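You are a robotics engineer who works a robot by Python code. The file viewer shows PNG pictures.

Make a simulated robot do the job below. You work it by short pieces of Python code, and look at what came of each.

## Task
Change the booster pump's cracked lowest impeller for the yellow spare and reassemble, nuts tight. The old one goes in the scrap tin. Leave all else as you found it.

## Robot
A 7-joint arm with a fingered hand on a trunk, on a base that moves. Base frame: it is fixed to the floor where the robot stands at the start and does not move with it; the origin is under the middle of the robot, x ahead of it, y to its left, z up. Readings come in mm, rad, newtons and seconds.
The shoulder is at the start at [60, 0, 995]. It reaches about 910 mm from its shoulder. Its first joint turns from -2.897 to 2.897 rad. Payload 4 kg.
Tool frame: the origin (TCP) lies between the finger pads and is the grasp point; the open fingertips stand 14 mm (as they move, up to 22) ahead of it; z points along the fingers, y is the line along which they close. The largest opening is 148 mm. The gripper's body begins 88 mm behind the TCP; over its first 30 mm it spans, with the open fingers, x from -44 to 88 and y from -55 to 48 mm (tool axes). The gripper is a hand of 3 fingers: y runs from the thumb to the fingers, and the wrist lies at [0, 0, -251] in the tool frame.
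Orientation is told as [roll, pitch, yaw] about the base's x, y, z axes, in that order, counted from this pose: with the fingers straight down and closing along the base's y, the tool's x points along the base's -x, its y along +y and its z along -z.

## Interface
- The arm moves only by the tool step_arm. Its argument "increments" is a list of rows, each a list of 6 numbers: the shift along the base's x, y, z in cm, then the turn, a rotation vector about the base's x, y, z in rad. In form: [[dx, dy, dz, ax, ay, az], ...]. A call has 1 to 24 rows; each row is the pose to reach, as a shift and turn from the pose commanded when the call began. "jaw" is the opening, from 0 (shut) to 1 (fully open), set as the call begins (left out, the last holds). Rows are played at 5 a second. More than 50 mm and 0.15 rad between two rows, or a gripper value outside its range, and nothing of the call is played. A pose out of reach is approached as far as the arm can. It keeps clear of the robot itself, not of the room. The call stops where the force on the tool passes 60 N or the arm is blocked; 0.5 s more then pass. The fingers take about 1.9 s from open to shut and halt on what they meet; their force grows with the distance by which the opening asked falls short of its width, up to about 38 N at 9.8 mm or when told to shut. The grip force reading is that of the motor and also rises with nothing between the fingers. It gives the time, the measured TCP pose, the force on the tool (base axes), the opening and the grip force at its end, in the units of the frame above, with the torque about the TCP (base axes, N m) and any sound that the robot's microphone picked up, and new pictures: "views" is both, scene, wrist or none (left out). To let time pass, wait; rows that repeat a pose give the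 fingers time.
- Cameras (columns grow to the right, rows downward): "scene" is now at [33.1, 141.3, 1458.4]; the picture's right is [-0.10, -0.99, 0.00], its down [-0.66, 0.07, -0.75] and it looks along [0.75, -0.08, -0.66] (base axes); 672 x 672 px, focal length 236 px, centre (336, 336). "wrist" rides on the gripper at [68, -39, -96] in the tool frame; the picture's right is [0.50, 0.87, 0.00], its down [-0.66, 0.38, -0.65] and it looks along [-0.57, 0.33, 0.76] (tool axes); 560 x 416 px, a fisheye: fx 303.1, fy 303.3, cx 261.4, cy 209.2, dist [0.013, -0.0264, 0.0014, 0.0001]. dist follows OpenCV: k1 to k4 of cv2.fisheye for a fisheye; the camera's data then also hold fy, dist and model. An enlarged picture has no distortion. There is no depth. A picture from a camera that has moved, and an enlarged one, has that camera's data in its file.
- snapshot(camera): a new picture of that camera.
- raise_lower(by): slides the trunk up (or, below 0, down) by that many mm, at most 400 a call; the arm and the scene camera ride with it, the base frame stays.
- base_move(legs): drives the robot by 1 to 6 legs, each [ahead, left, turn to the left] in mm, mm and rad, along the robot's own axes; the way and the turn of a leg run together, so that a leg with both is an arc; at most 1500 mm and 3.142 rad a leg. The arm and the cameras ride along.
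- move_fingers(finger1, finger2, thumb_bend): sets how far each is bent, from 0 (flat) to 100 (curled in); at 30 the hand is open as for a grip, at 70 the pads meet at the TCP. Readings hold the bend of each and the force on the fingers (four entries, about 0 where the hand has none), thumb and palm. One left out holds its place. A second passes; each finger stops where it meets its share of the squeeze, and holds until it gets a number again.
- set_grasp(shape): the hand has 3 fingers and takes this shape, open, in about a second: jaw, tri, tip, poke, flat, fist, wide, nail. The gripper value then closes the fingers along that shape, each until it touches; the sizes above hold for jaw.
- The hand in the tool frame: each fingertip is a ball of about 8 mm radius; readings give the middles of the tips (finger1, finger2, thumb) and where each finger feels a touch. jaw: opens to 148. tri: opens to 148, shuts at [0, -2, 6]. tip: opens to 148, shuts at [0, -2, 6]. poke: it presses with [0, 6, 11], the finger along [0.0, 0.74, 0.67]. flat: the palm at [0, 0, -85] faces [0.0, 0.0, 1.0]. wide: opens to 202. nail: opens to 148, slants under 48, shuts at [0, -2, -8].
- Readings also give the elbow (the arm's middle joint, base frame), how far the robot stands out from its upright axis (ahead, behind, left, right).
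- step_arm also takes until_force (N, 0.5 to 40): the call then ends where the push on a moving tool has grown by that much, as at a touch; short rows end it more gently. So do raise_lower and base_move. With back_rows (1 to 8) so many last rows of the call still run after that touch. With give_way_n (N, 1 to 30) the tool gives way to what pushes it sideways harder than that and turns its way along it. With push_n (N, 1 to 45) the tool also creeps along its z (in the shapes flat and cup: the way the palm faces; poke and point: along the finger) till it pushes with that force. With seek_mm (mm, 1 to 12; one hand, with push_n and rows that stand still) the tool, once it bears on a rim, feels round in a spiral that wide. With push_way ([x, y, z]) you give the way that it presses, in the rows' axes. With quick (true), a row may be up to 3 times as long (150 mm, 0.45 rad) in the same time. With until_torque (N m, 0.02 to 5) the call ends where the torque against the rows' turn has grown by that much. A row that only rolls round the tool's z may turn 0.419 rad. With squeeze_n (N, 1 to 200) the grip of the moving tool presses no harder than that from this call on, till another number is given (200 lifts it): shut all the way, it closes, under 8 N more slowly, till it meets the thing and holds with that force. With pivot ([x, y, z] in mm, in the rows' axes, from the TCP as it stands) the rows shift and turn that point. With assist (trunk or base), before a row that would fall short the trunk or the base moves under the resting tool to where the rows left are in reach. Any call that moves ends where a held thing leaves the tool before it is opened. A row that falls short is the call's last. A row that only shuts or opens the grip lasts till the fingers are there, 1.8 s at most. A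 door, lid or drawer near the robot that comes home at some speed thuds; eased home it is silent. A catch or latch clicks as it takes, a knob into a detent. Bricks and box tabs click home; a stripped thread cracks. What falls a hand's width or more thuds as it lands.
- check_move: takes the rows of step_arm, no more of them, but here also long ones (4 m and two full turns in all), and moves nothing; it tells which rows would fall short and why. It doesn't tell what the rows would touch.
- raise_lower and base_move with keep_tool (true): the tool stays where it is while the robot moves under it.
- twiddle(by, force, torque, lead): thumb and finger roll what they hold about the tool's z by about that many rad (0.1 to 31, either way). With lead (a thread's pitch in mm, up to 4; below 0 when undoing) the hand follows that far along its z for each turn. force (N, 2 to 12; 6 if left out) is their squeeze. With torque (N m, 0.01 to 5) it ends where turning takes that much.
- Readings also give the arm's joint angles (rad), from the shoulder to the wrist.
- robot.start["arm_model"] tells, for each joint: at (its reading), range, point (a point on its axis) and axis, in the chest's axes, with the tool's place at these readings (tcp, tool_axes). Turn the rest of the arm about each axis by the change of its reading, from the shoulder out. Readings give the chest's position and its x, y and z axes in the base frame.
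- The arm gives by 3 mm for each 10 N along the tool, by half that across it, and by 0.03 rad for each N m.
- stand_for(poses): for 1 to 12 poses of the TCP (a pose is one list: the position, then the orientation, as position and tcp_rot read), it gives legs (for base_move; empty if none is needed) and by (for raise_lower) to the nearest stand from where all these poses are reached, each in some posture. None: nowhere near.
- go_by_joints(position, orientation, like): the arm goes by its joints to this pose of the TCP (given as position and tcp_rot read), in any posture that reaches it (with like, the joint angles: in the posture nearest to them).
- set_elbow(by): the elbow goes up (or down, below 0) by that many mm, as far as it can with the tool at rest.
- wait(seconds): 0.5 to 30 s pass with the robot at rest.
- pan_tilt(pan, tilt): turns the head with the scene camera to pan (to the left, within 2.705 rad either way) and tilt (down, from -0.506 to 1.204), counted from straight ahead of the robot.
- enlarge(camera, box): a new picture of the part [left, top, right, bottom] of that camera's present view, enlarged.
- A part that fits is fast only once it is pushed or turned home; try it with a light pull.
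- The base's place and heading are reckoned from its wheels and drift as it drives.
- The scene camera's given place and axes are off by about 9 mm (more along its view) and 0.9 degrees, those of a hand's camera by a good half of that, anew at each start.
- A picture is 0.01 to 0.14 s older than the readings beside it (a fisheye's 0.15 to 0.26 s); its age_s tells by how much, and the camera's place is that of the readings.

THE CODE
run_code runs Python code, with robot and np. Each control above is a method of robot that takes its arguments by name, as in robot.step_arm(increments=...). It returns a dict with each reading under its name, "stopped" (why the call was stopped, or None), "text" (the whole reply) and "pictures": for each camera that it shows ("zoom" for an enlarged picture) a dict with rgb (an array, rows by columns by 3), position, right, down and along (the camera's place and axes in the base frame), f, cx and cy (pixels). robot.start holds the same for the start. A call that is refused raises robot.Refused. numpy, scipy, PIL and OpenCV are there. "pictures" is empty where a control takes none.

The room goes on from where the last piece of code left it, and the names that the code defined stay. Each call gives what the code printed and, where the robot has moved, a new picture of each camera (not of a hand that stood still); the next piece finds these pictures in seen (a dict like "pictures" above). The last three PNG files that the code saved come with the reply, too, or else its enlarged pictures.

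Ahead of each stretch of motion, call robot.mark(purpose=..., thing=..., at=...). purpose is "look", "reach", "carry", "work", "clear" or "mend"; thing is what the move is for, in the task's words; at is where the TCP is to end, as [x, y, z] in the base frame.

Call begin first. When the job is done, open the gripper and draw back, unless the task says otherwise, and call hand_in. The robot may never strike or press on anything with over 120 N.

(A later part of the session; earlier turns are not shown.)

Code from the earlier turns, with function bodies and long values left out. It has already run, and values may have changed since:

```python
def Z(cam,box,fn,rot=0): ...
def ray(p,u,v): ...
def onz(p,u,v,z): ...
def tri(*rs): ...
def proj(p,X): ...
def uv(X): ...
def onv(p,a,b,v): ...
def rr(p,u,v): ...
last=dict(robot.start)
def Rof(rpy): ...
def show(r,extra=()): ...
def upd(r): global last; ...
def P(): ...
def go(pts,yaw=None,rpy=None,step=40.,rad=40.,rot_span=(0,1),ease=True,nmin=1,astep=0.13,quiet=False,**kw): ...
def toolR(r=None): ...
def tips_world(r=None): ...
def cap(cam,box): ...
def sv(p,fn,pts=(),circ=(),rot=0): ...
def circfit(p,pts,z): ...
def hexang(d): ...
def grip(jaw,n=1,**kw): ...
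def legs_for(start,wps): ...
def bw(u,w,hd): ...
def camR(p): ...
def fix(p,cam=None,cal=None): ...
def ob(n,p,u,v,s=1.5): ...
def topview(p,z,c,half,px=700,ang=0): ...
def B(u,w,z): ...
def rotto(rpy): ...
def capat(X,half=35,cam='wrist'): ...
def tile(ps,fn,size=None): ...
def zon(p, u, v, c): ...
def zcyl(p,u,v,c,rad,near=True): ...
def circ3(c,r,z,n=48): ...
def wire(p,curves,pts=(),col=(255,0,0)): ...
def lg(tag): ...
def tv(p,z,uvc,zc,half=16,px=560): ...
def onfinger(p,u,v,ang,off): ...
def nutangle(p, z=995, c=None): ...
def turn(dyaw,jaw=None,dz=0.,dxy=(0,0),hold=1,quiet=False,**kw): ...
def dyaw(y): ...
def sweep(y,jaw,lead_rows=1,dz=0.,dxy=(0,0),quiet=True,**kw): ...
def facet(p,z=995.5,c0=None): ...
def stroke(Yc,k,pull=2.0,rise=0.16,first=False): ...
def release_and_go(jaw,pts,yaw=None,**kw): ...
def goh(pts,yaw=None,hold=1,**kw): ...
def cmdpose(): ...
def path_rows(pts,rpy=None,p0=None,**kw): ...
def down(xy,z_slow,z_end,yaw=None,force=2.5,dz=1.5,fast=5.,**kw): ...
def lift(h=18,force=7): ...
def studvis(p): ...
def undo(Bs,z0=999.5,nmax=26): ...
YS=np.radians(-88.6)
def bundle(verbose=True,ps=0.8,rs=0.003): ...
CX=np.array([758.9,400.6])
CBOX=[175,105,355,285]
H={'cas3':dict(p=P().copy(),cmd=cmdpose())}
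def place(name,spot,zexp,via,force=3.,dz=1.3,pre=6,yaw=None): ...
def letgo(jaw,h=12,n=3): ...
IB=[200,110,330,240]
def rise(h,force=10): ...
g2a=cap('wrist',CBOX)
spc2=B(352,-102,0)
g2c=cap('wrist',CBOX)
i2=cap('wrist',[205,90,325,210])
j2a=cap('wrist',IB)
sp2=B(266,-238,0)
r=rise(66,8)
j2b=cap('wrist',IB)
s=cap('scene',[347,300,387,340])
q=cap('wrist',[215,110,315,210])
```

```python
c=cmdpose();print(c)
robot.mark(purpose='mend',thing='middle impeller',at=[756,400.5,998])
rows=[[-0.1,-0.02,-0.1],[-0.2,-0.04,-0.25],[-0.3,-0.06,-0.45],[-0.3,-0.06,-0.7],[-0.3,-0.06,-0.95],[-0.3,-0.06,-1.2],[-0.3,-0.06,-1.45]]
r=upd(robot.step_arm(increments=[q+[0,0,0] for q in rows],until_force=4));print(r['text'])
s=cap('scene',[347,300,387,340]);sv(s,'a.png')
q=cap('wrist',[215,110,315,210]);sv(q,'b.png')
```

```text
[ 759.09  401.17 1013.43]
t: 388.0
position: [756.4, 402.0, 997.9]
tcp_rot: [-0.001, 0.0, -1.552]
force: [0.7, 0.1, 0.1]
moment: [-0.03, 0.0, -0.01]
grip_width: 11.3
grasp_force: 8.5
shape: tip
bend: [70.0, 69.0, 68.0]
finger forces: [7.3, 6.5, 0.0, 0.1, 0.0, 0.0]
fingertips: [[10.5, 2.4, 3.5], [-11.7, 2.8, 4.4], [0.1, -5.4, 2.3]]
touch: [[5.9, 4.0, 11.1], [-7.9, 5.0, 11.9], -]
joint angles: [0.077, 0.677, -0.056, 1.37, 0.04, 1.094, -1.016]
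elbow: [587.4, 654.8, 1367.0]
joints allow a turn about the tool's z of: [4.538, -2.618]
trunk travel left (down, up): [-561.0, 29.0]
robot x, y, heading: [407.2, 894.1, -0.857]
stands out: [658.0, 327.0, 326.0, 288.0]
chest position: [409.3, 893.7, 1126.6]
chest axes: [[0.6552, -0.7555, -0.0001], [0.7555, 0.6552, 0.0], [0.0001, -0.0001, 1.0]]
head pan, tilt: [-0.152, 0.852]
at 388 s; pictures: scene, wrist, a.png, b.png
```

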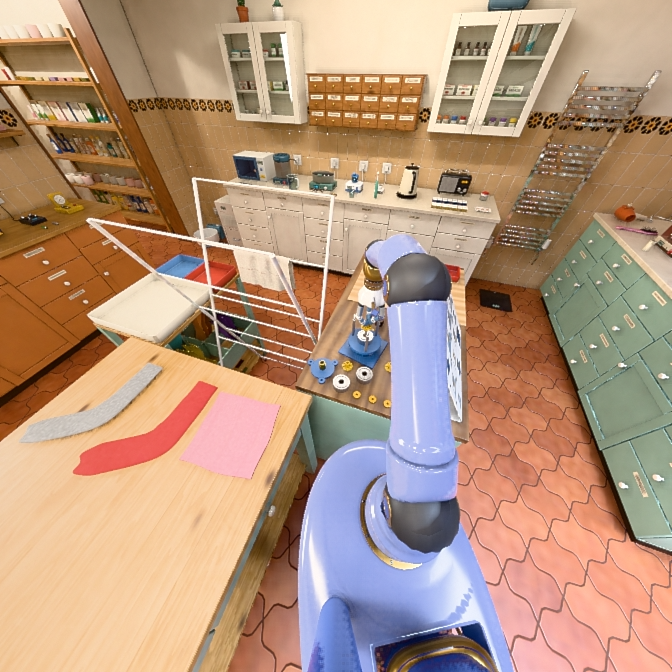

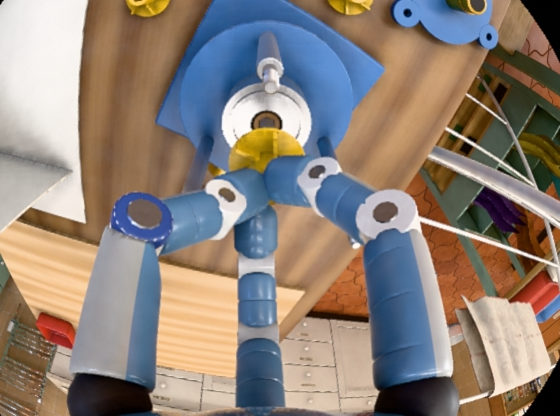

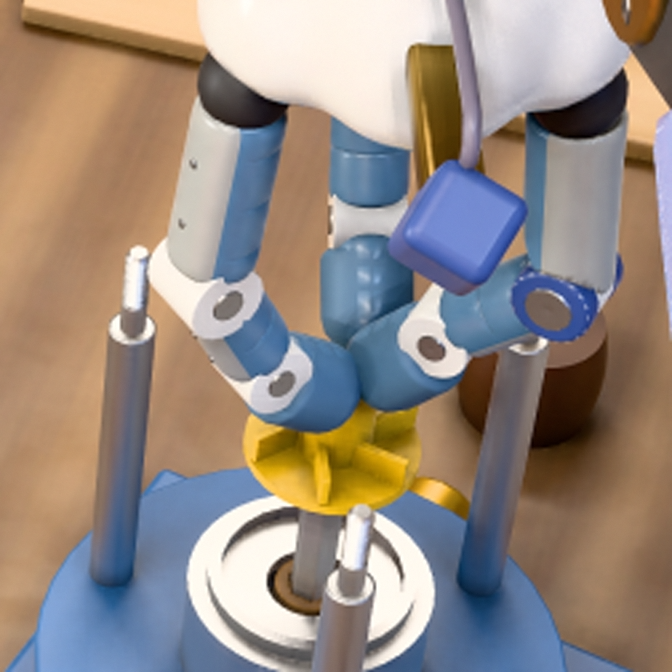

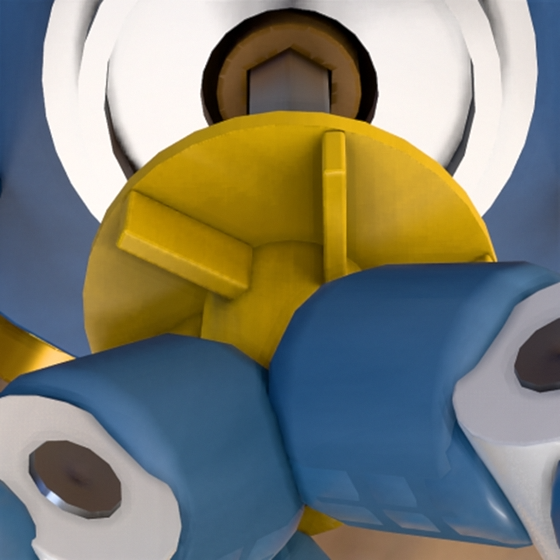

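```python
YI=np.radians(-72)
robot.mark(purpose='mend',thing='middle impeller',at=[CX[0],CX[1],945])
r=upd(robot.step_arm(increments=[[0,0,0,0,0,0]]*2,jaw=0.2));print(r['text'])
r=goh([[CX[0],CX[1]+0.2,992],[CX[0],CX[1]+0.2,957]],yaw=YI,step=12,rad=4,hold=1)
i2b=cap('wrist',[200,100,330,230]);s=cap('scene',[347,310,387,350]);sv(s,'b.png')
wire(i2b,[circ3(CX,8.6,944.6),circ3(CX,20.3,922)],[np.r_[CX,981]]+tips_world()).save('a.png')
```

```text
t: 389.1
position: [756.7, 401.6, 997.8]
tcp_rot: [-0.001, 0.0, -1.552]
force: [-0.4, 0.3, 1.5]
mean force: [0.08, -0.02, -0.19]
moment: [0.02, -0.02, 0.0]
grip_width: 29.8
grasp_force: 0.1
shape: tip
bend: [62.0, 62.0, 62.0]
finger forces: [0.0, 0.0, 0.0, 0.0, 0.1, 0.0]
fingertips: [[20.4, 11.3, 6.0], [-19.0, 11.9, 5.7], [0.3, -23.7, 5.4]]
joint angles: [0.077, 0.679, -0.056, 1.368, 0.04, 1.096, -1.016]
elbow: [591.5, 653.6, 1365.1]
joints allow a turn about the tool's z of: [4.538, -2.618]
trunk travel left (down, up): [-561.0, 29.0]
robot x, y, heading: [407.2, 894.1, -0.857]
stands out: [665.0, 327.0, 326.0, 288.0]
chest position: [409.3, 893.7, 1126.6]
chest axes: [[0.6552, -0.7554, -0.0001], [0.7554, 0.6552, 0.0], [0.0001, -0.0001, 1.0]]
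head pan, tilt: [-0.152, 0.852]
{'t': 390.8, 'stopped': None, 'position': [757.8, 401.7, 957.9], 'tcp_rot': [0.0, -0.004, -1.257], 'force': [0.1, -0.3, 0.5], 'moment': [-0.04, -0.01, 0.0], 'grip_width': 29.9, 'grasp_force': 0.2}
at 391 s; pictures: scene, wrist, b.png, a.png
```

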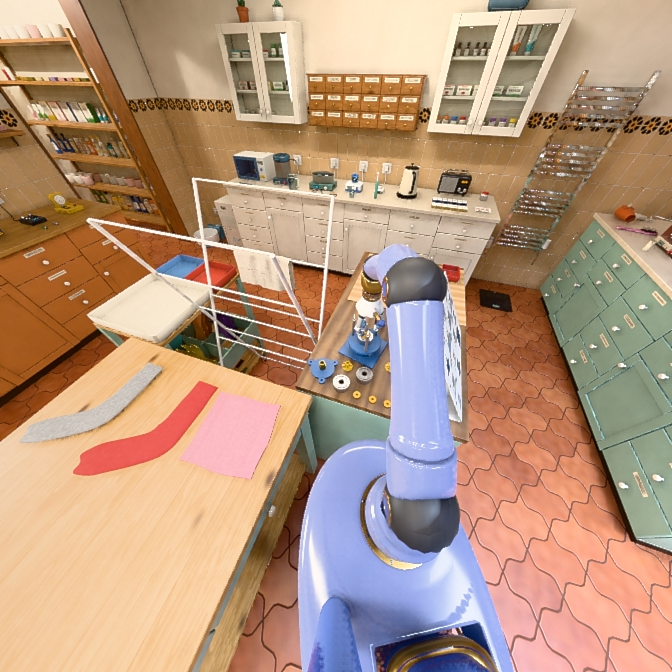

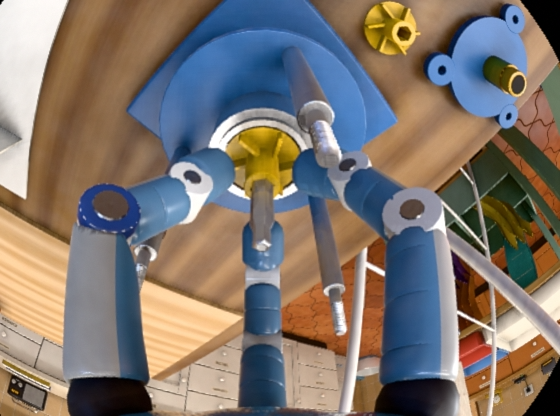

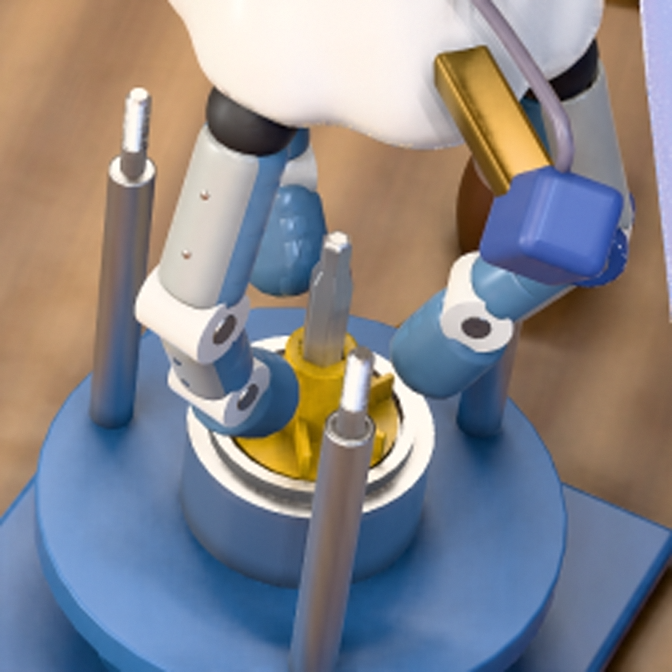

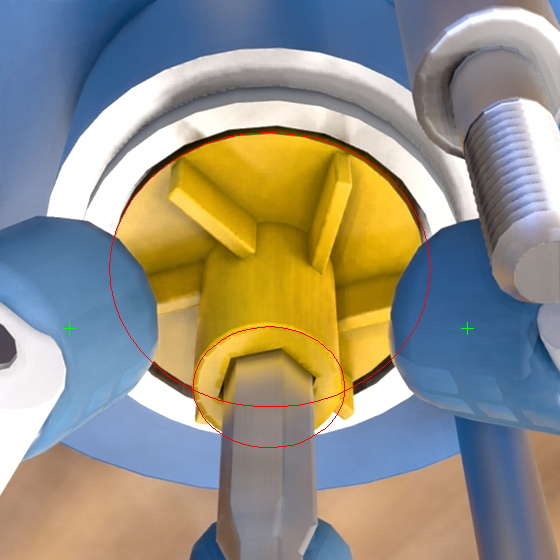

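```python
r=goh([[CX[0]+0.3,CX[1]+0.3,944.0]],step=6,hold=0)
r=grip(0,squeeze_n=13);print(r.get('touch'))
j2a=cap('wrist',IB);H['imp2']=dict(p=P().copy(),cmd=cmdpose(),yaw=last['tcp_rot'][2])
robot.mark(purpose='carry',thing='middle impeller',at=[sp2[0],sp2[1],864])
r=rise(28,6);j2b=cap('wrist',IB);tile([j2a,j2b],'a.png');print(r['fingertips'],r.get('touch'))
```

```text
{'t': 392.2, 'stopped': None, 'position': [757.9, 401.9, 945.1], 'tcp_rot': [0.0, -0.004, -1.259], 'force': [-0.1, 0.6, -0.5], 'moment': [-0.02, 0.02, -0.03], 'grip_width': 29.9, 'grasp_force': 0.0}
{'t': 393.5, 'stopped': None, 'position': [757.7, 401.8, 944.9], 'tcp_rot': [0.0, -0.004, -1.259], 'force': [-0.7, -0.7, 0.9], 'moment': [0.0, -0.01, 0.02], 'grip_width': 11.7, 'grasp_force': 9.0, 'fingertips': [[9.4, 6.5, 6.8], [-12.7, 7.9, 5.3], [-0.8, -13.0, 5.2]], 'finger forces': [4.7, 6.1, 0.0, 0.0, 6.2, 0.0]}
[[4.9, 3.8, 5.8], [-9.3, 3.3, 6.1], [0.4, -8.2, 5.8]]
{'t': 395.2, 'stopped': None, 'position': [758.6, 401.9, 972.2], 'tcp_rot': [0.0, -0.004, -1.259], 'force': [-0.1, -1.1, -1.1], 'moment': [-0.01, 0.04, 0.0], 'grip_width': 10.2, 'grasp_force': 9.3, 'finger forces': [7.0, 8.7, 0.1, 0.0, 9.6, 0.0]}
[[9.5, 6.3, 4.5], [-13.4, 7.1, 6.0], [-0.8, -13.0, 5.2]] [[5.4, 4.1, 6.2], [-8.7, 4.2, 6.8], [0.8, -7.1, 6.2]]
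at 395 s; pictures: scene, wrist, a.png
```

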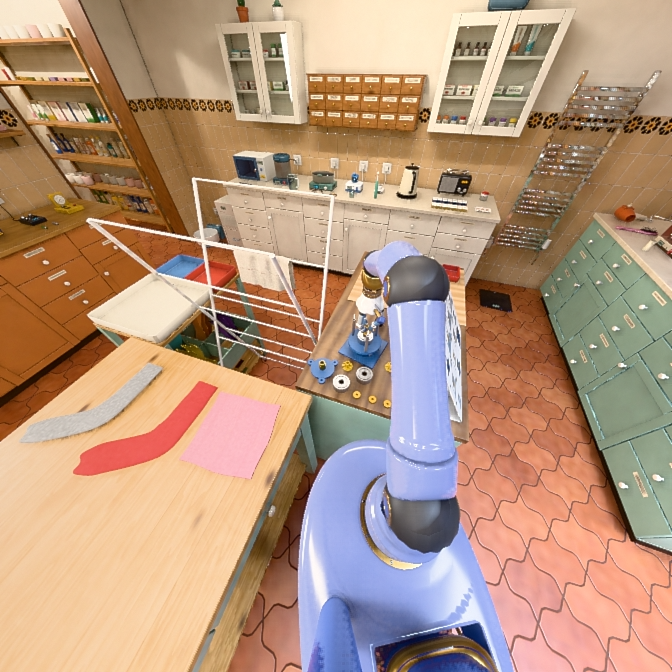

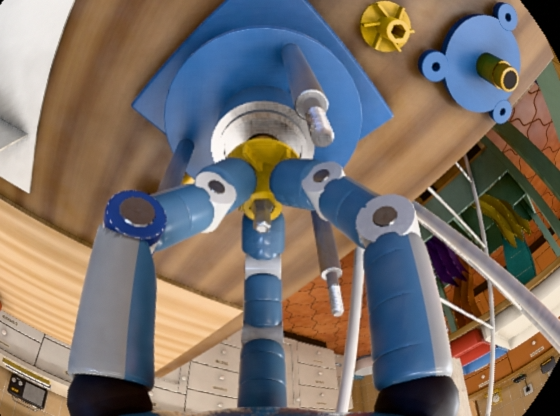

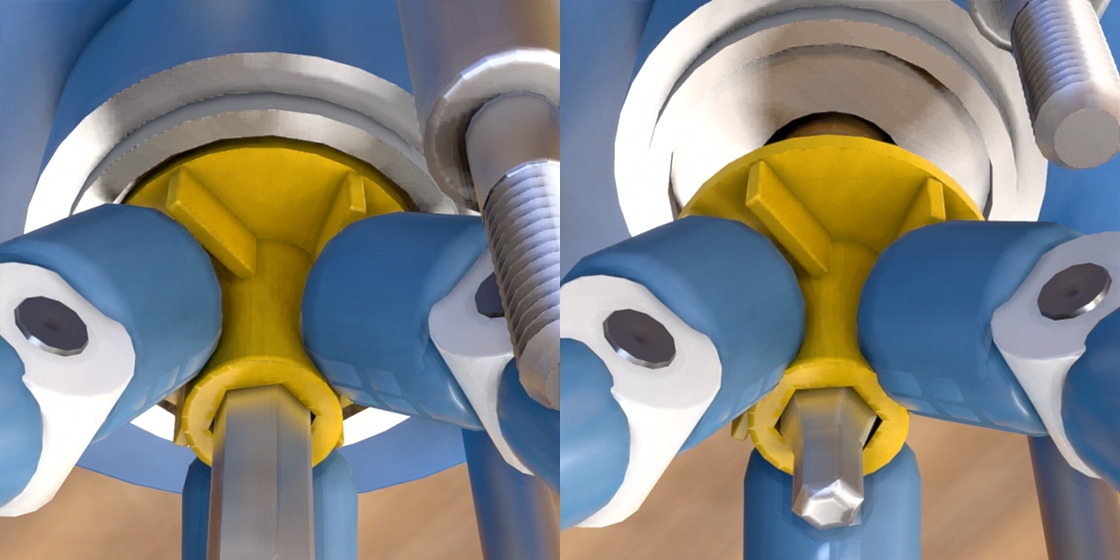

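```python
def held_ok(r=None):
    r=r or last;f=r['finger forces'];return min(f[0],f[1],f[4])>3
r=upd(robot.step_arm(increments=[[0,0,z/10,0,0,0] for z in (4,9,14,19,24,29,34,39,44)],until_force=6,squeeze_n=10));show(r,['finger forces','fingertips'])
j2c=cap('wrist',IB)
if held_ok() and not r['stopped']:
    r=place('imp2',sp2,864.0,[[CX[0],CX[1],1050],[sp2[0],sp2[1],1040]],yaw=YS)
    j2d=cap('wrist',IB);tile([j2c,j2d],'a.png')
else: sv(j2c,'a.png')
```

```text
{'t': 397.4, 'stopped': None, 'position': [758.1, 402.0, 1015.2], 'tcp_rot': [0.0, -0.004, -1.259], 'force': [-0.4, 0.1, 0.8], 'moment': [-0.01, 0.02, 0.01], 'grip_width': 9.9, 'grasp_force': 6.9, 'finger forces': [5.6, 7.0, 0.0, 0.0, 7.9, 0.0], 'fingertips': [[9.7, 4.9, 4.7], [-13.4, 7.1, 6.0], [-0.8, -13.0, 5.2]]}
{'t': 400.1, 'stopped': None, 'position': [639.9, 368.3, 871.2], 'tcp_rot': [0.003, 0.002, -1.539], 'force': [0.0, 0.4, -0.3], 'moment': [-0.03, 0.02, 0.01], 'grip_width': 10.1, 'grasp_force': 7.0}
{'t': 401.8, 'stopped': "stopped in row 6: the force on the tool changed by as much as was asked; the commanded pose now lies on the row's line, as far along as the tool got", 'position': [641.0, 368.0, 867.9], 'tcp_rot': [0.003, 0.0, -1.539], 'force': [0.4, -0.2, 1.3], 'moment': [0.0, 0.0, 0.04], 'grip_width': 9.6, 'grasp_force': 9.0}
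at 402 s; pictures: scene, wrist, a.png
```

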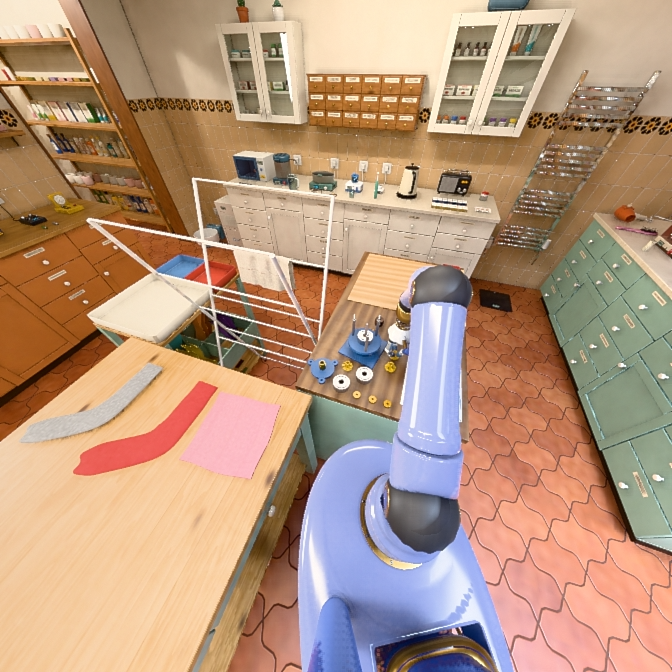

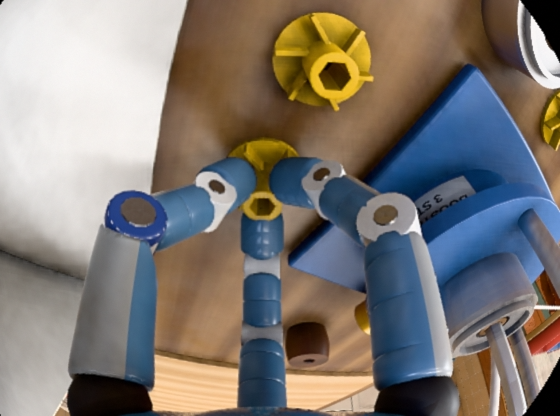

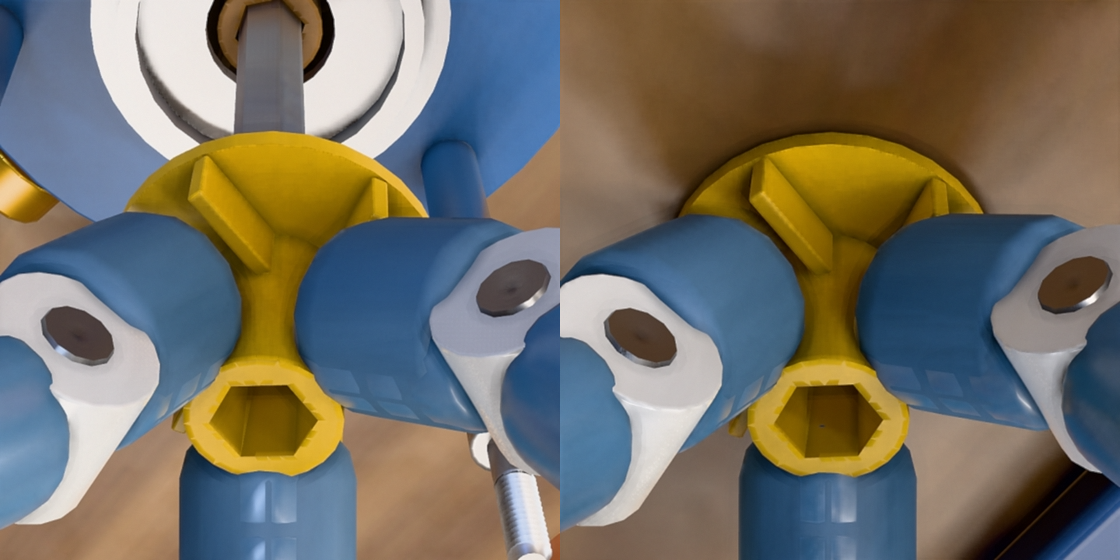

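```python
YI=np.radians(-58.6)
robot.mark(purpose='clear',thing='middle impeller',at=[sp2[0],sp2[1],900])
letgo(0.24,20,n=2);j2e=cap('wrist',[200,90,330,220])
robot.mark(purpose='reach',thing='lowest stage casing',at=[CX[0],CX[1],913])
r=goh([[sp2[0],sp2[1],1030],[CX[0],CX[1],1045],[CX[0],CX[1],945]],yaw=YS,rad=30,hold=1,jaw=0.5)
k1=cap('wrist',[185,70,345,230]);s=cap('scene',[335,300,405,370]);sv(s,'b.png')
tile([j2e,wire(k1,[circ3(CX,29.3,919)],[np.r_[CX,981]])],'a.png')
```

```text
{'t': 406.6, 'stopped': None, 'position': [760.5, 398.7, 944.4], 'tcp_rot': [0.002, 0.003, -1.545], 'force': [-0.3, -0.3, 0.3], 'moment': [-0.01, -0.03, -0.02], 'grip_width': 73.8, 'grasp_force': 0.0}
at 407 s; pictures: scene, wrist, b.png, a.png
```

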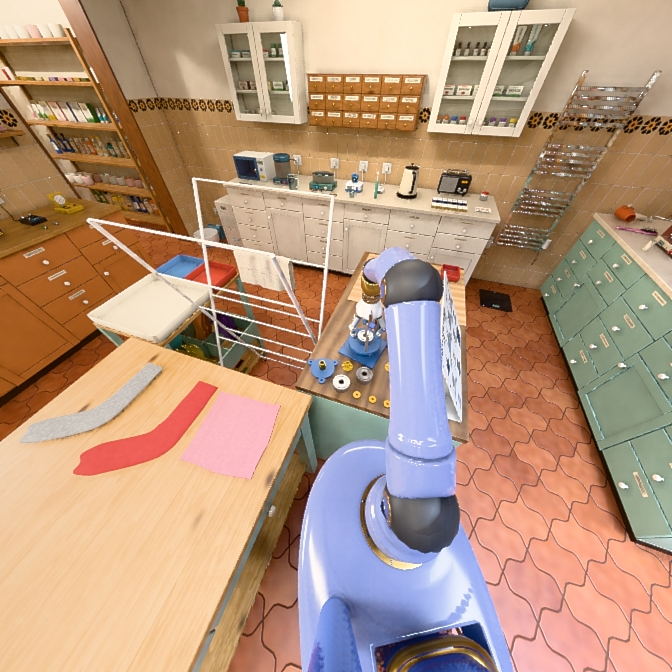

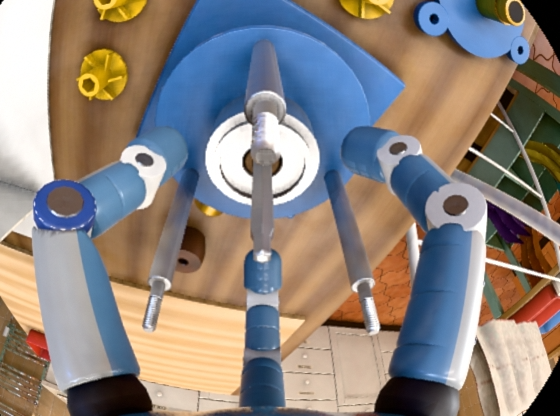

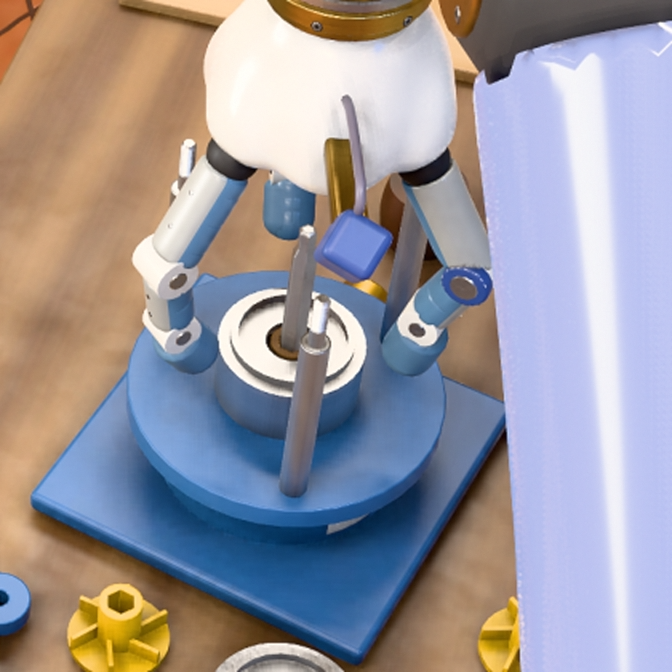

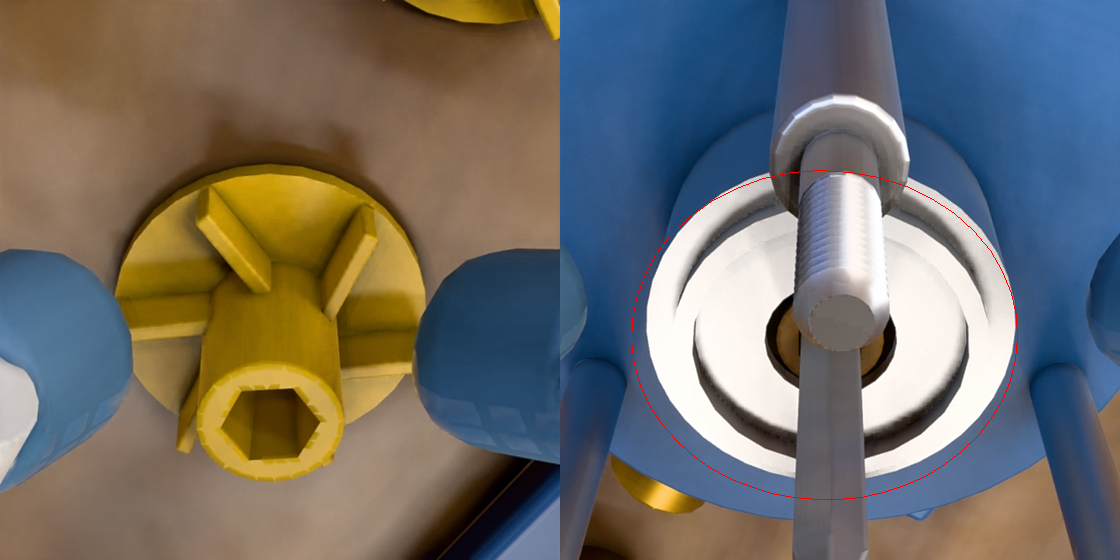

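```python
r=go([[CX[0]+0.2,CX[1]+0.3,914.5]],step=5,ease=False,until_force=4)
assert not r['stopped']
r=grip(0,squeeze_n=12)
g1a=cap('wrist',CBOX);H['cas1']=dict(p=P().copy(),cmd=cmdpose())
spc1=B(272,-98,0)
robot.mark(purpose='carry',thing='lowest stage casing',at=[spc1[0],spc1[1],861])
r=rise(33,12);assert not r['stopped'] and held_ok()
g1b=cap('wrist',CBOX)
r=place('cas1',spc1,861+(H['cas1']['p'][2]-913),[[CX[0],CX[1],1058],[spc1[0]+15,spc1[1]-5,1040]])
g1c=cap('wrist',CBOX);tile([g1a,g1b,g1c],'a.png')
s=cap('scene',[345,310,390,355]);sv(s,'b.png')
```

```text
{'t': 408.4, 'stopped': None, 'position': [759.4, 402.3, 914.7], 'tcp_rot': [0.003, 0.002, -1.545], 'force': [-0.3, 0.0, -0.4], 'moment': [0.02, 0.01, 0.02], 'grip_width': 73.8, 'grasp_force': 0.1}
{'t': 409.7, 'stopped': None, 'position': [759.4, 402.4, 914.7], 'tcp_rot': [0.003, 0.002, -1.545], 'force': [0.3, 0.7, 0.9], 'moment': [0.0, 0.01, 0.02], 'grip_width': 52.8, 'grasp_force': 11.8, 'fingertips': [[28.8, 16.3, 6.2], [-30.6, 17.8, 6.1], [0.0, -35.2, 5.9]], 'finger forces': [5.0, 5.9, 0.0, 0.0, 5.8, 0.0]}
{'t': 411.8, 'stopped': None, 'position': [758.0, 401.1, 947.5], 'tcp_rot': [0.003, 0.002, -1.545], 'force': [0.0, 0.5, -1.7], 'moment': [0.01, -0.03, -0.03], 'grip_width': 53.6, 'grasp_force': 12.3, 'finger forces': [9.6, 11.6, 0.0, 0.0, 10.6, 0.0]}
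{'t': 415.1, 'stopped': None, 'position': [613.8, 505.7, 869.1], 'tcp_rot': [0.003, 0.002, -1.545], 'force': [-1.1, -0.2, -2.0], 'moment': [0.01, -0.01, -0.02], 'grip_width': 53.3, 'grasp_force': 12.3}
{'t': 417.0, 'stopped': "stopped in row 7: the force on the tool changed by as much as was asked; the commanded pose now lies on the row's line, as far along as the tool got", 'position': [614.0, 505.2, 862.8], 'tcp_rot': [0.003, 0.002, -1.545], 'force': [-0.5, 0.3, -1.9], 'moment': [-0.02, 0.02, 0.04], 'grip_width': 53.4, 'grasp_force': 12.2}
at 417 s; pictures: scene, wrist, a.png, b.png
```

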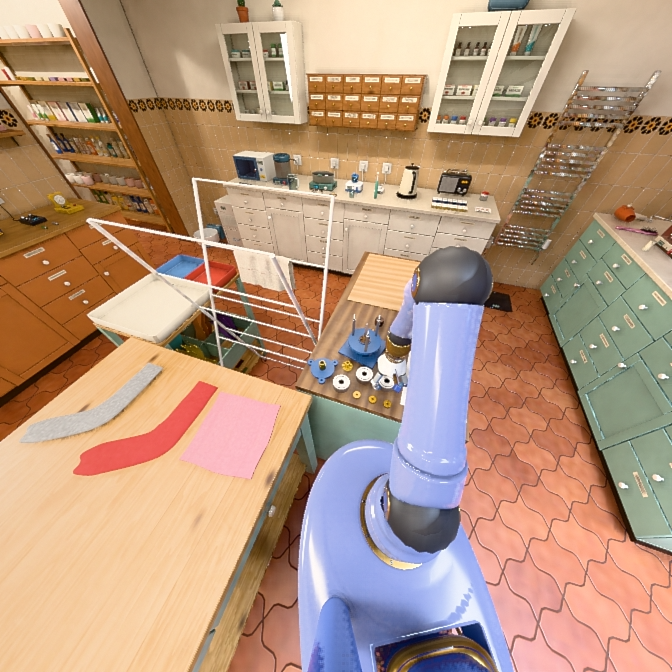

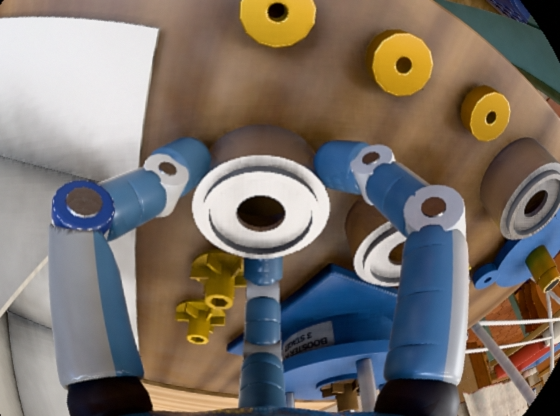

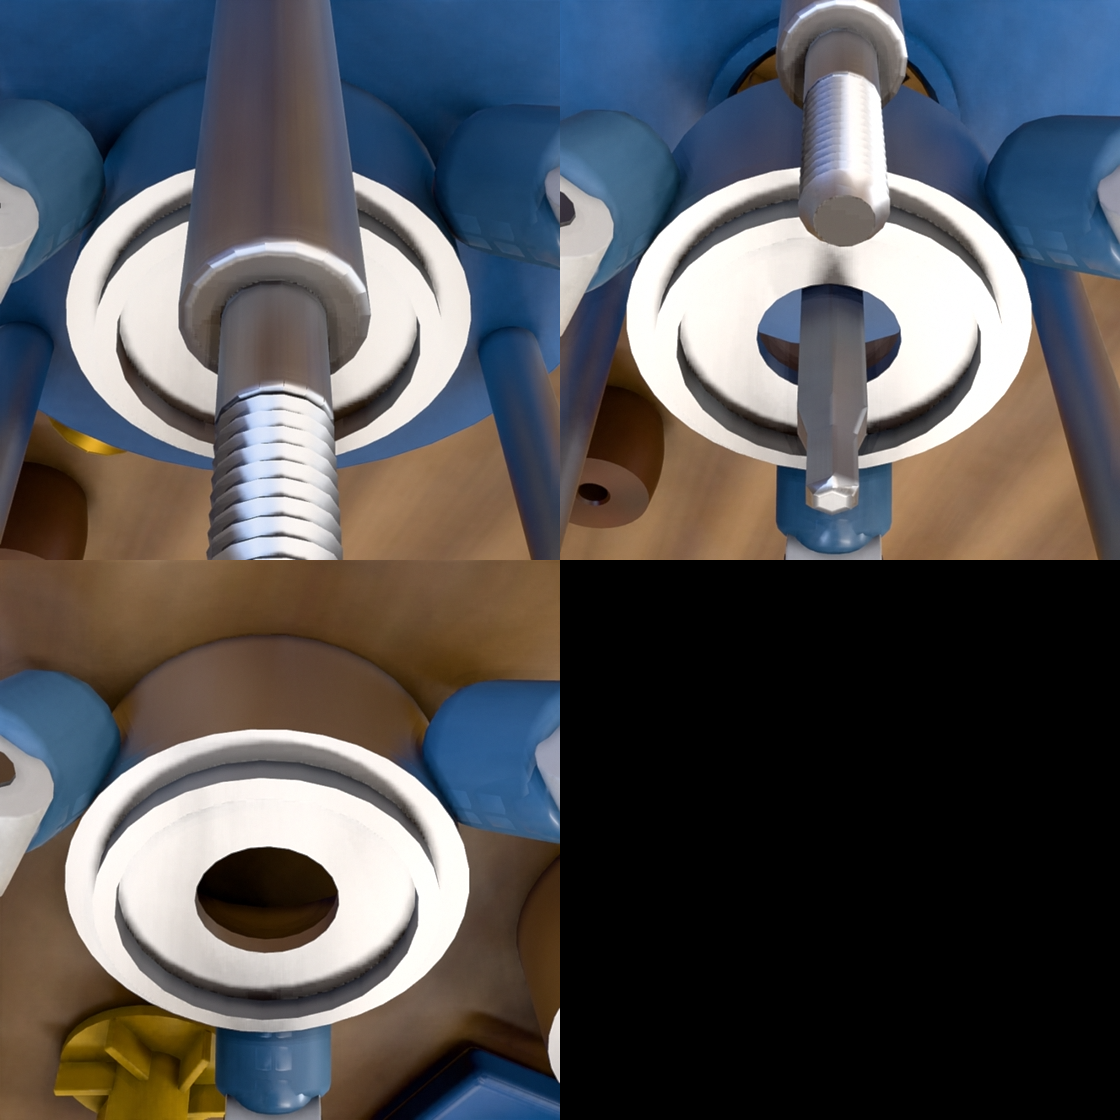

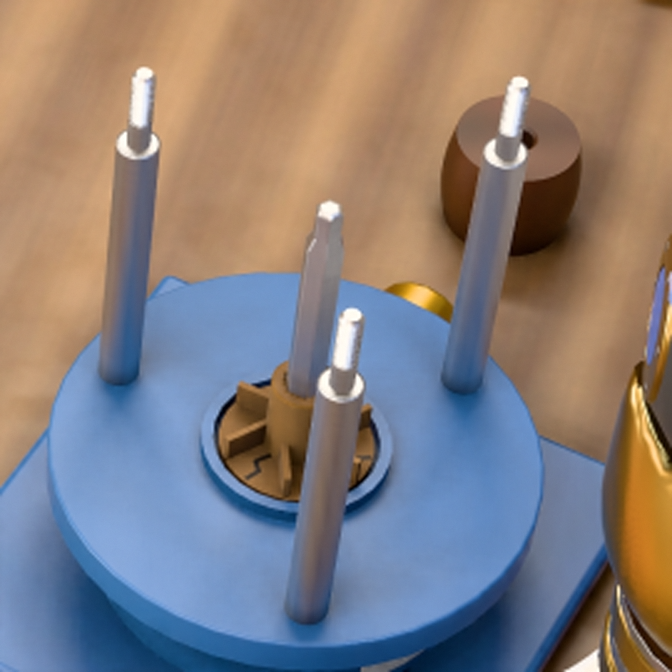

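```python
robot.mark(purpose='clear',thing='lowest stage casing',at=[614,505,900])
letgo(0.45,30);g1d=cap('wrist',[150,50,380,280])
robot.mark(purpose='reach',thing='cracked impeller',at=[CX[0],CX[1],920])
r=goh([[622,500,1030],[CX[0],CX[1]+0.3,1048],[CX[0],CX[1]+0.3,985]],yaw=YI,rad=30,hold=0,jaw=0.2,rot_span=(0.2,0.8))
r=go([[CX[0],CX[1]+0.3,934]],step=5,ease=False,until_force=4)
i1=cap('wrist',[200,100,330,230]);s=cap('scene',[345,310,390,355]);sv(s,'b.png')
wire(i1,[circ3(CX,8.6,919.6),circ3(CX,20.3,897)],tips_world()).save('a.png')
```

```text
{'t': 421.9, 'stopped': None, 'position': [760.4, 400.5, 984.1], 'tcp_rot': [-0.004, -0.001, -1.03], 'force': [0.5, 0.4, -0.5], 'moment': [0.01, 0.0, -0.02], 'grip_width': 30.0, 'grasp_force': 0.1}
{'t': 424.4, 'stopped': None, 'position': [759.0, 401.4, 934.0], 'tcp_rot': [-0.004, -0.001, -1.03], 'force': [-0.2, -0.5, -0.6], 'moment': [0.0, 0.03, -0.03], 'grip_width': 30.0, 'grasp_force': 0.0}
at 424 s; pictures: scene, wrist, b.png, a.png
```

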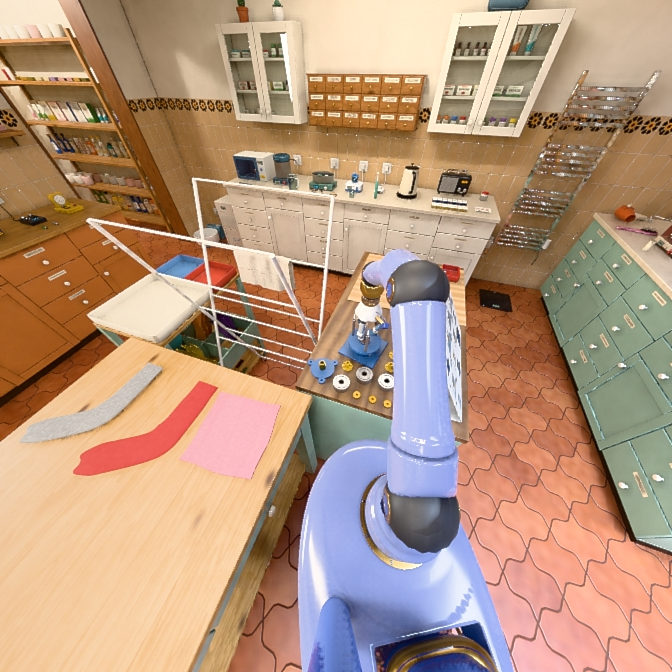

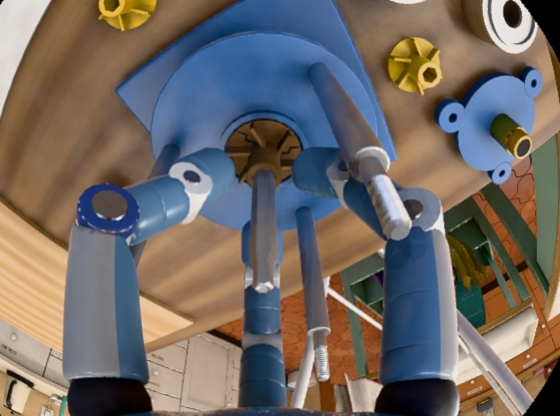

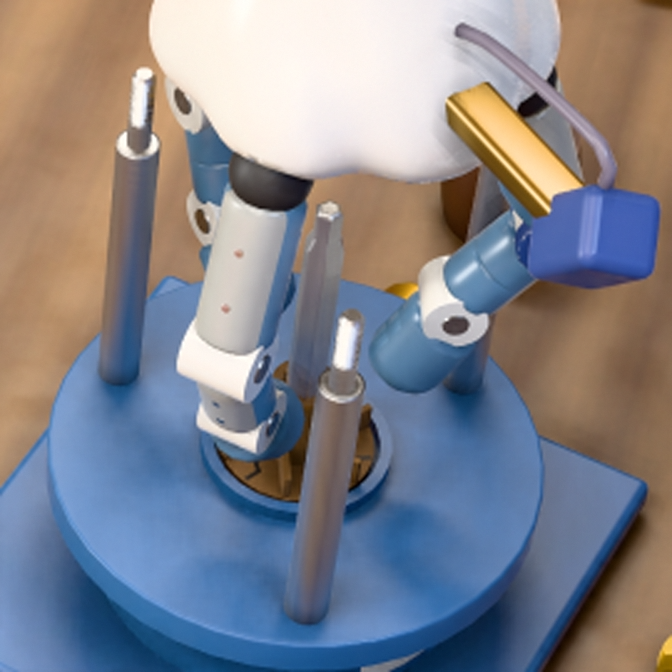

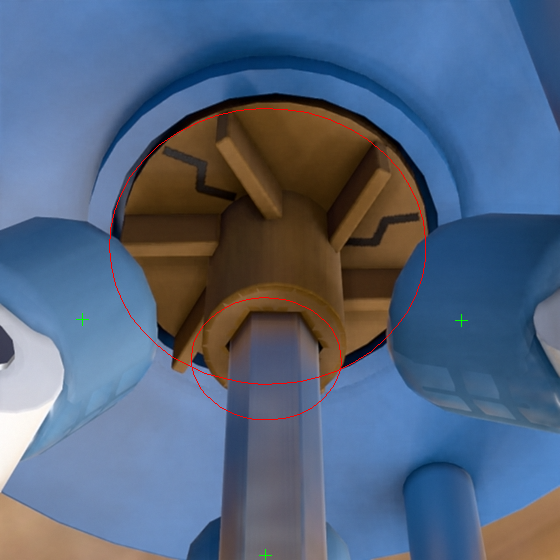

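```python
it=capat(np.r_[CX,981],20);sv(it,'b.png');print(proj(fix(it),np.r_[CX,981]))
for z in (915,917,919): print(z,circfit(fix(i1),[(206,345),(225,300),(275,283),(325,300),(346,345)],z),circfit(fix(i1),[(124,235),(160,150),(275,102),(385,148),(424,235),(395,325),(175,345)],z-22.6))
print('ref i2b',circfit(fix(i2b),[(194,388),(215,343),(265,326),(322,343),(342,388)],944.6),circfit(fix(i2b),[(114,250),(160,170),(270,133),(380,170),(424,255),(390,360),(160,372)],922))
```

```text
[284.94 277.1 ]
915 (array([759.98, 401.22]), np.float64(8.274976087237901), np.float64(0.06522226298940126)) (array([760.8 , 400.44]), np.float64(20.265254970605767), np.float64(0.47249784162445607))
917 (array([758.75, 401.89]), np.float64(8.136408758777984), np.float64(0.06413009363107669)) (array([759.75, 401.02]), np.float64(19.979901545917045), np.float64(0.46584463755063865))
919 (array([757.51, 402.56]), np.float64(7.997841430197558), np.float64(0.06303792439583855)) (array([758.7, 401.6]), np.float64(19.694548121255234), np.float64(0.459191433451835))
ref i2b (array([758.52, 400.8 ]), np.float64(8.39055148265037), np.float64(0.0851236829967057)) (array([758.86, 400.43]), np.float64(20.20158657031814), np.float64(0.3838945350775802))
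at 424 s; pictures: b.png
```

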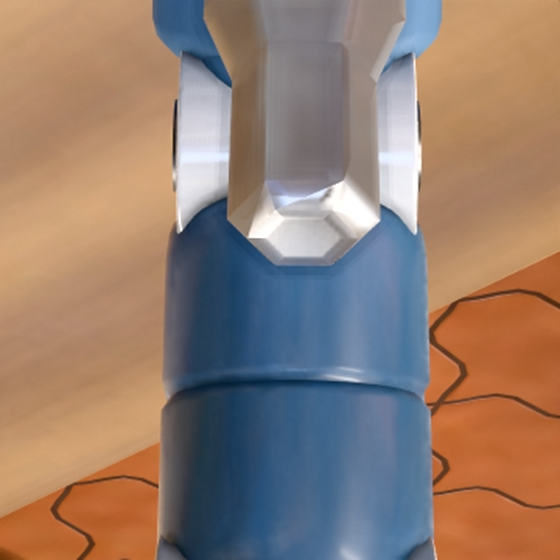

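```python
c=cmdpose();print(c,P())
r=go([[c[0]+0.2,c[1]+0.2,918.0]],step=4,ease=False,until_force=4)
r=grip(0,squeeze_n=10);print(r.get('touch'))
j1a=cap('wrist',IB);H['imp1']=dict(p=P().copy(),cmd=cmdpose(),yaw=last['tcp_rot'][2])
sp1=B(262,-298,0)
robot.mark(purpose='carry',thing='cracked impeller',at=[sp1[0],sp1[1],867])
r=rise(48,6);j1b=cap('wrist',IB);tile([j1a,j1b],'a.png');print(r['fingertips'],r.get('touch'))
```

```text
[758.92 400.89 933.97] [759.  401.4 934. ]
{'t': 425.6, 'stopped': None, 'position': [759.8, 400.3, 918.2], 'tcp_rot': [-0.004, -0.001, -1.03], 'force': [-0.7, -0.5, -0.2], 'moment': [0.0, 0.02, 0.0], 'grip_width': 30.0, 'grasp_force': 0.2}
{'t': 426.9, 'stopped': None, 'position': [759.8, 400.3, 918.2], 'tcp_rot': [-0.004, -0.001, -1.03], 'force': [-0.1, 0.0, -0.7], 'moment': [0.05, -0.04, -0.01], 'grip_width': 12.2, 'grasp_force': 6.8, 'fingertips': [[11.5, 6.0, 7.0], [-11.9, 7.5, 6.1], [0.2, -14.2, 6.4]], 'finger forces': [6.2, 5.7, 0.0, 0.1, 5.6, 0.0]}
[[6.5, 3.7, 5.7], [-6.9, 4.0, 5.2], [-0.3, -8.2, 5.4]]
{'t': 429.5, 'stopped': None, 'position': [759.6, 401.0, 967.5], 'tcp_rot': [-0.004, -0.002, -1.03], 'force': [-1.4, -0.4, -1.2], 'moment': [-0.01, 0.01, 0.02], 'grip_width': 12.1, 'grasp_force': 7.3, 'finger forces': [6.5, 5.5, 0.0, 0.0, 6.7, 0.1]}
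[[11.5, 6.0, 7.0], [-11.9, 7.5, 6.1], [0.2, -14.2, 6.4]] [[5.4, 3.3, 6.4], [-6.9, 4.0, 5.7], [0.3, -7.7, 5.2]]
at 430 s; pictures: scene, wrist, a.png
```

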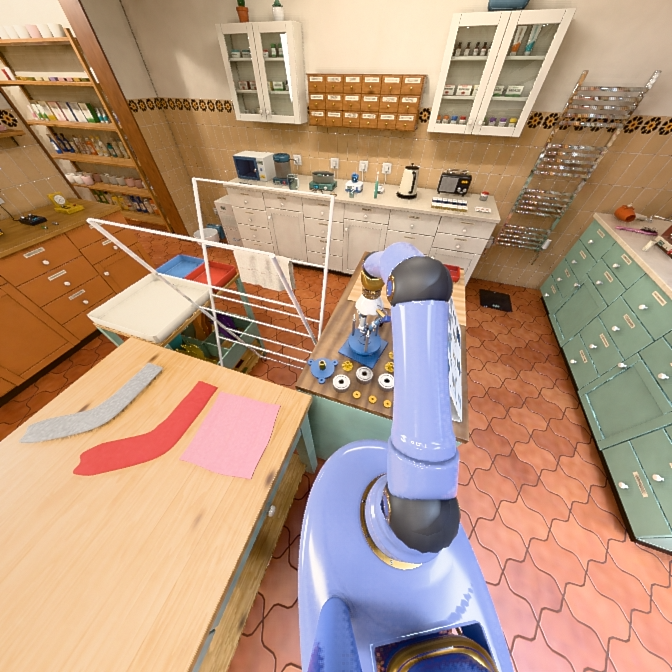

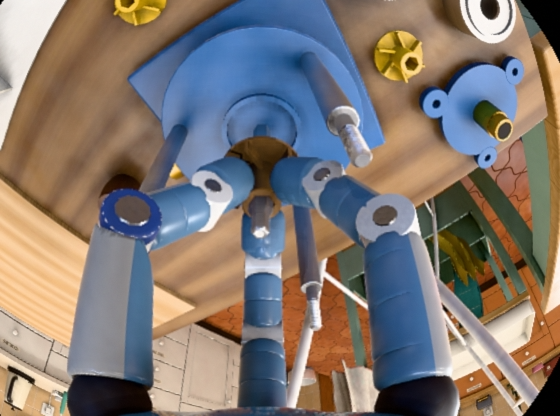

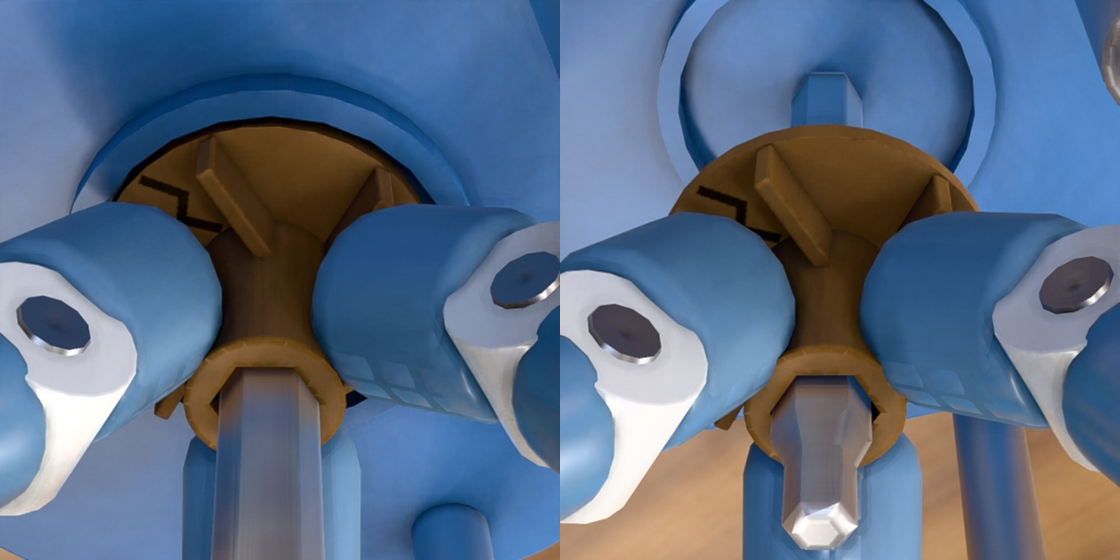

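```python
r=upd(robot.step_arm(increments=[[0,0,z/10,0,0,0] for z in (4,9,14,19,24,29,34,39,44,49)],until_force=6));show(r,['finger forces','fingertips'])
j1c=cap('wrist',IB);assert held_ok() and not r['stopped']
r=place('old',sp1,869.5,[[CX[0],CX[1],1052],[sp1[0]+8,sp1[1]+5,1042]],yaw=YS)
j1d=cap('wrist',IB);assert r['stopped']
robot.mark(purpose='clear',thing='cracked impeller',at=[sp1[0],sp1[1],900])
letgo(0.22,20,n=2);j1e=cap('wrist',[200,90,330,220])
spx=np.array([630.5,430.0])
robot.mark(purpose='reach',thing='yellow spare impeller',at=[spx[0],spx[1],868])
r=goh([[sp1[0],sp1[1],910],[spx[0],spx[1],912],[spx[0],spx[1],885]],yaw=YS,rad=18,step=30,hold=2)
sp_a=cap('wrist',[200,100,330,230])
tile([j1c,j1d,j1e,sp_a],'a.png')
```

```text
{'t': 431.9, 'stopped': None, 'position': [760.1, 400.3, 1014.8], 'tcp_rot': [-0.004, -0.001, -1.03], 'force': [0.4, -0.2, -0.3], 'moment': [0.01, 0.0, 0.02], 'grip_width': 12.1, 'grasp_force': 7.5, 'finger forces': [6.5, 5.5, 0.0, 0.0, 6.6, 0.0], 'fingertips': [[11.5, 6.0, 7.0], [-11.9, 7.5, 6.1], [0.2, -14.2, 6.4]]}
{'t': 434.5, 'stopped': None, 'position': [652.1, 309.0, 874.0], 'tcp_rot': [-0.003, 0.003, -1.544], 'force': [-0.2, -0.2, -0.2], 'moment': [0.0, 0.0, -0.04], 'grip_width': 12.5, 'grasp_force': 6.8}
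{'t': 437.1, 'stopped': "stopped in row 11: the force on the tool changed by as much as was asked; the commanded pose now lies on the row's line, as far along as the tool got", 'position': [650.9, 309.4, 865.9], 'tcp_rot': [-0.001, 0.003, -1.544], 'force': [0.9, -0.4, 2.1], 'moment': [0.0, -0.01, 0.03], 'grip_width': 11.7, 'grasp_force': 8.7}
{'t': 441.5, 'stopped': None, 'position': [630.2, 432.2, 887.0], 'tcp_rot': [0.003, 0.001, -1.544], 'force': [-1.1, 1.3, 0.3], 'moment': [0.05, -0.04, 0.01], 'grip_width': 33.0, 'grasp_force': 0.0}
at 442 s; pictures: scene, wrist, a.png
```

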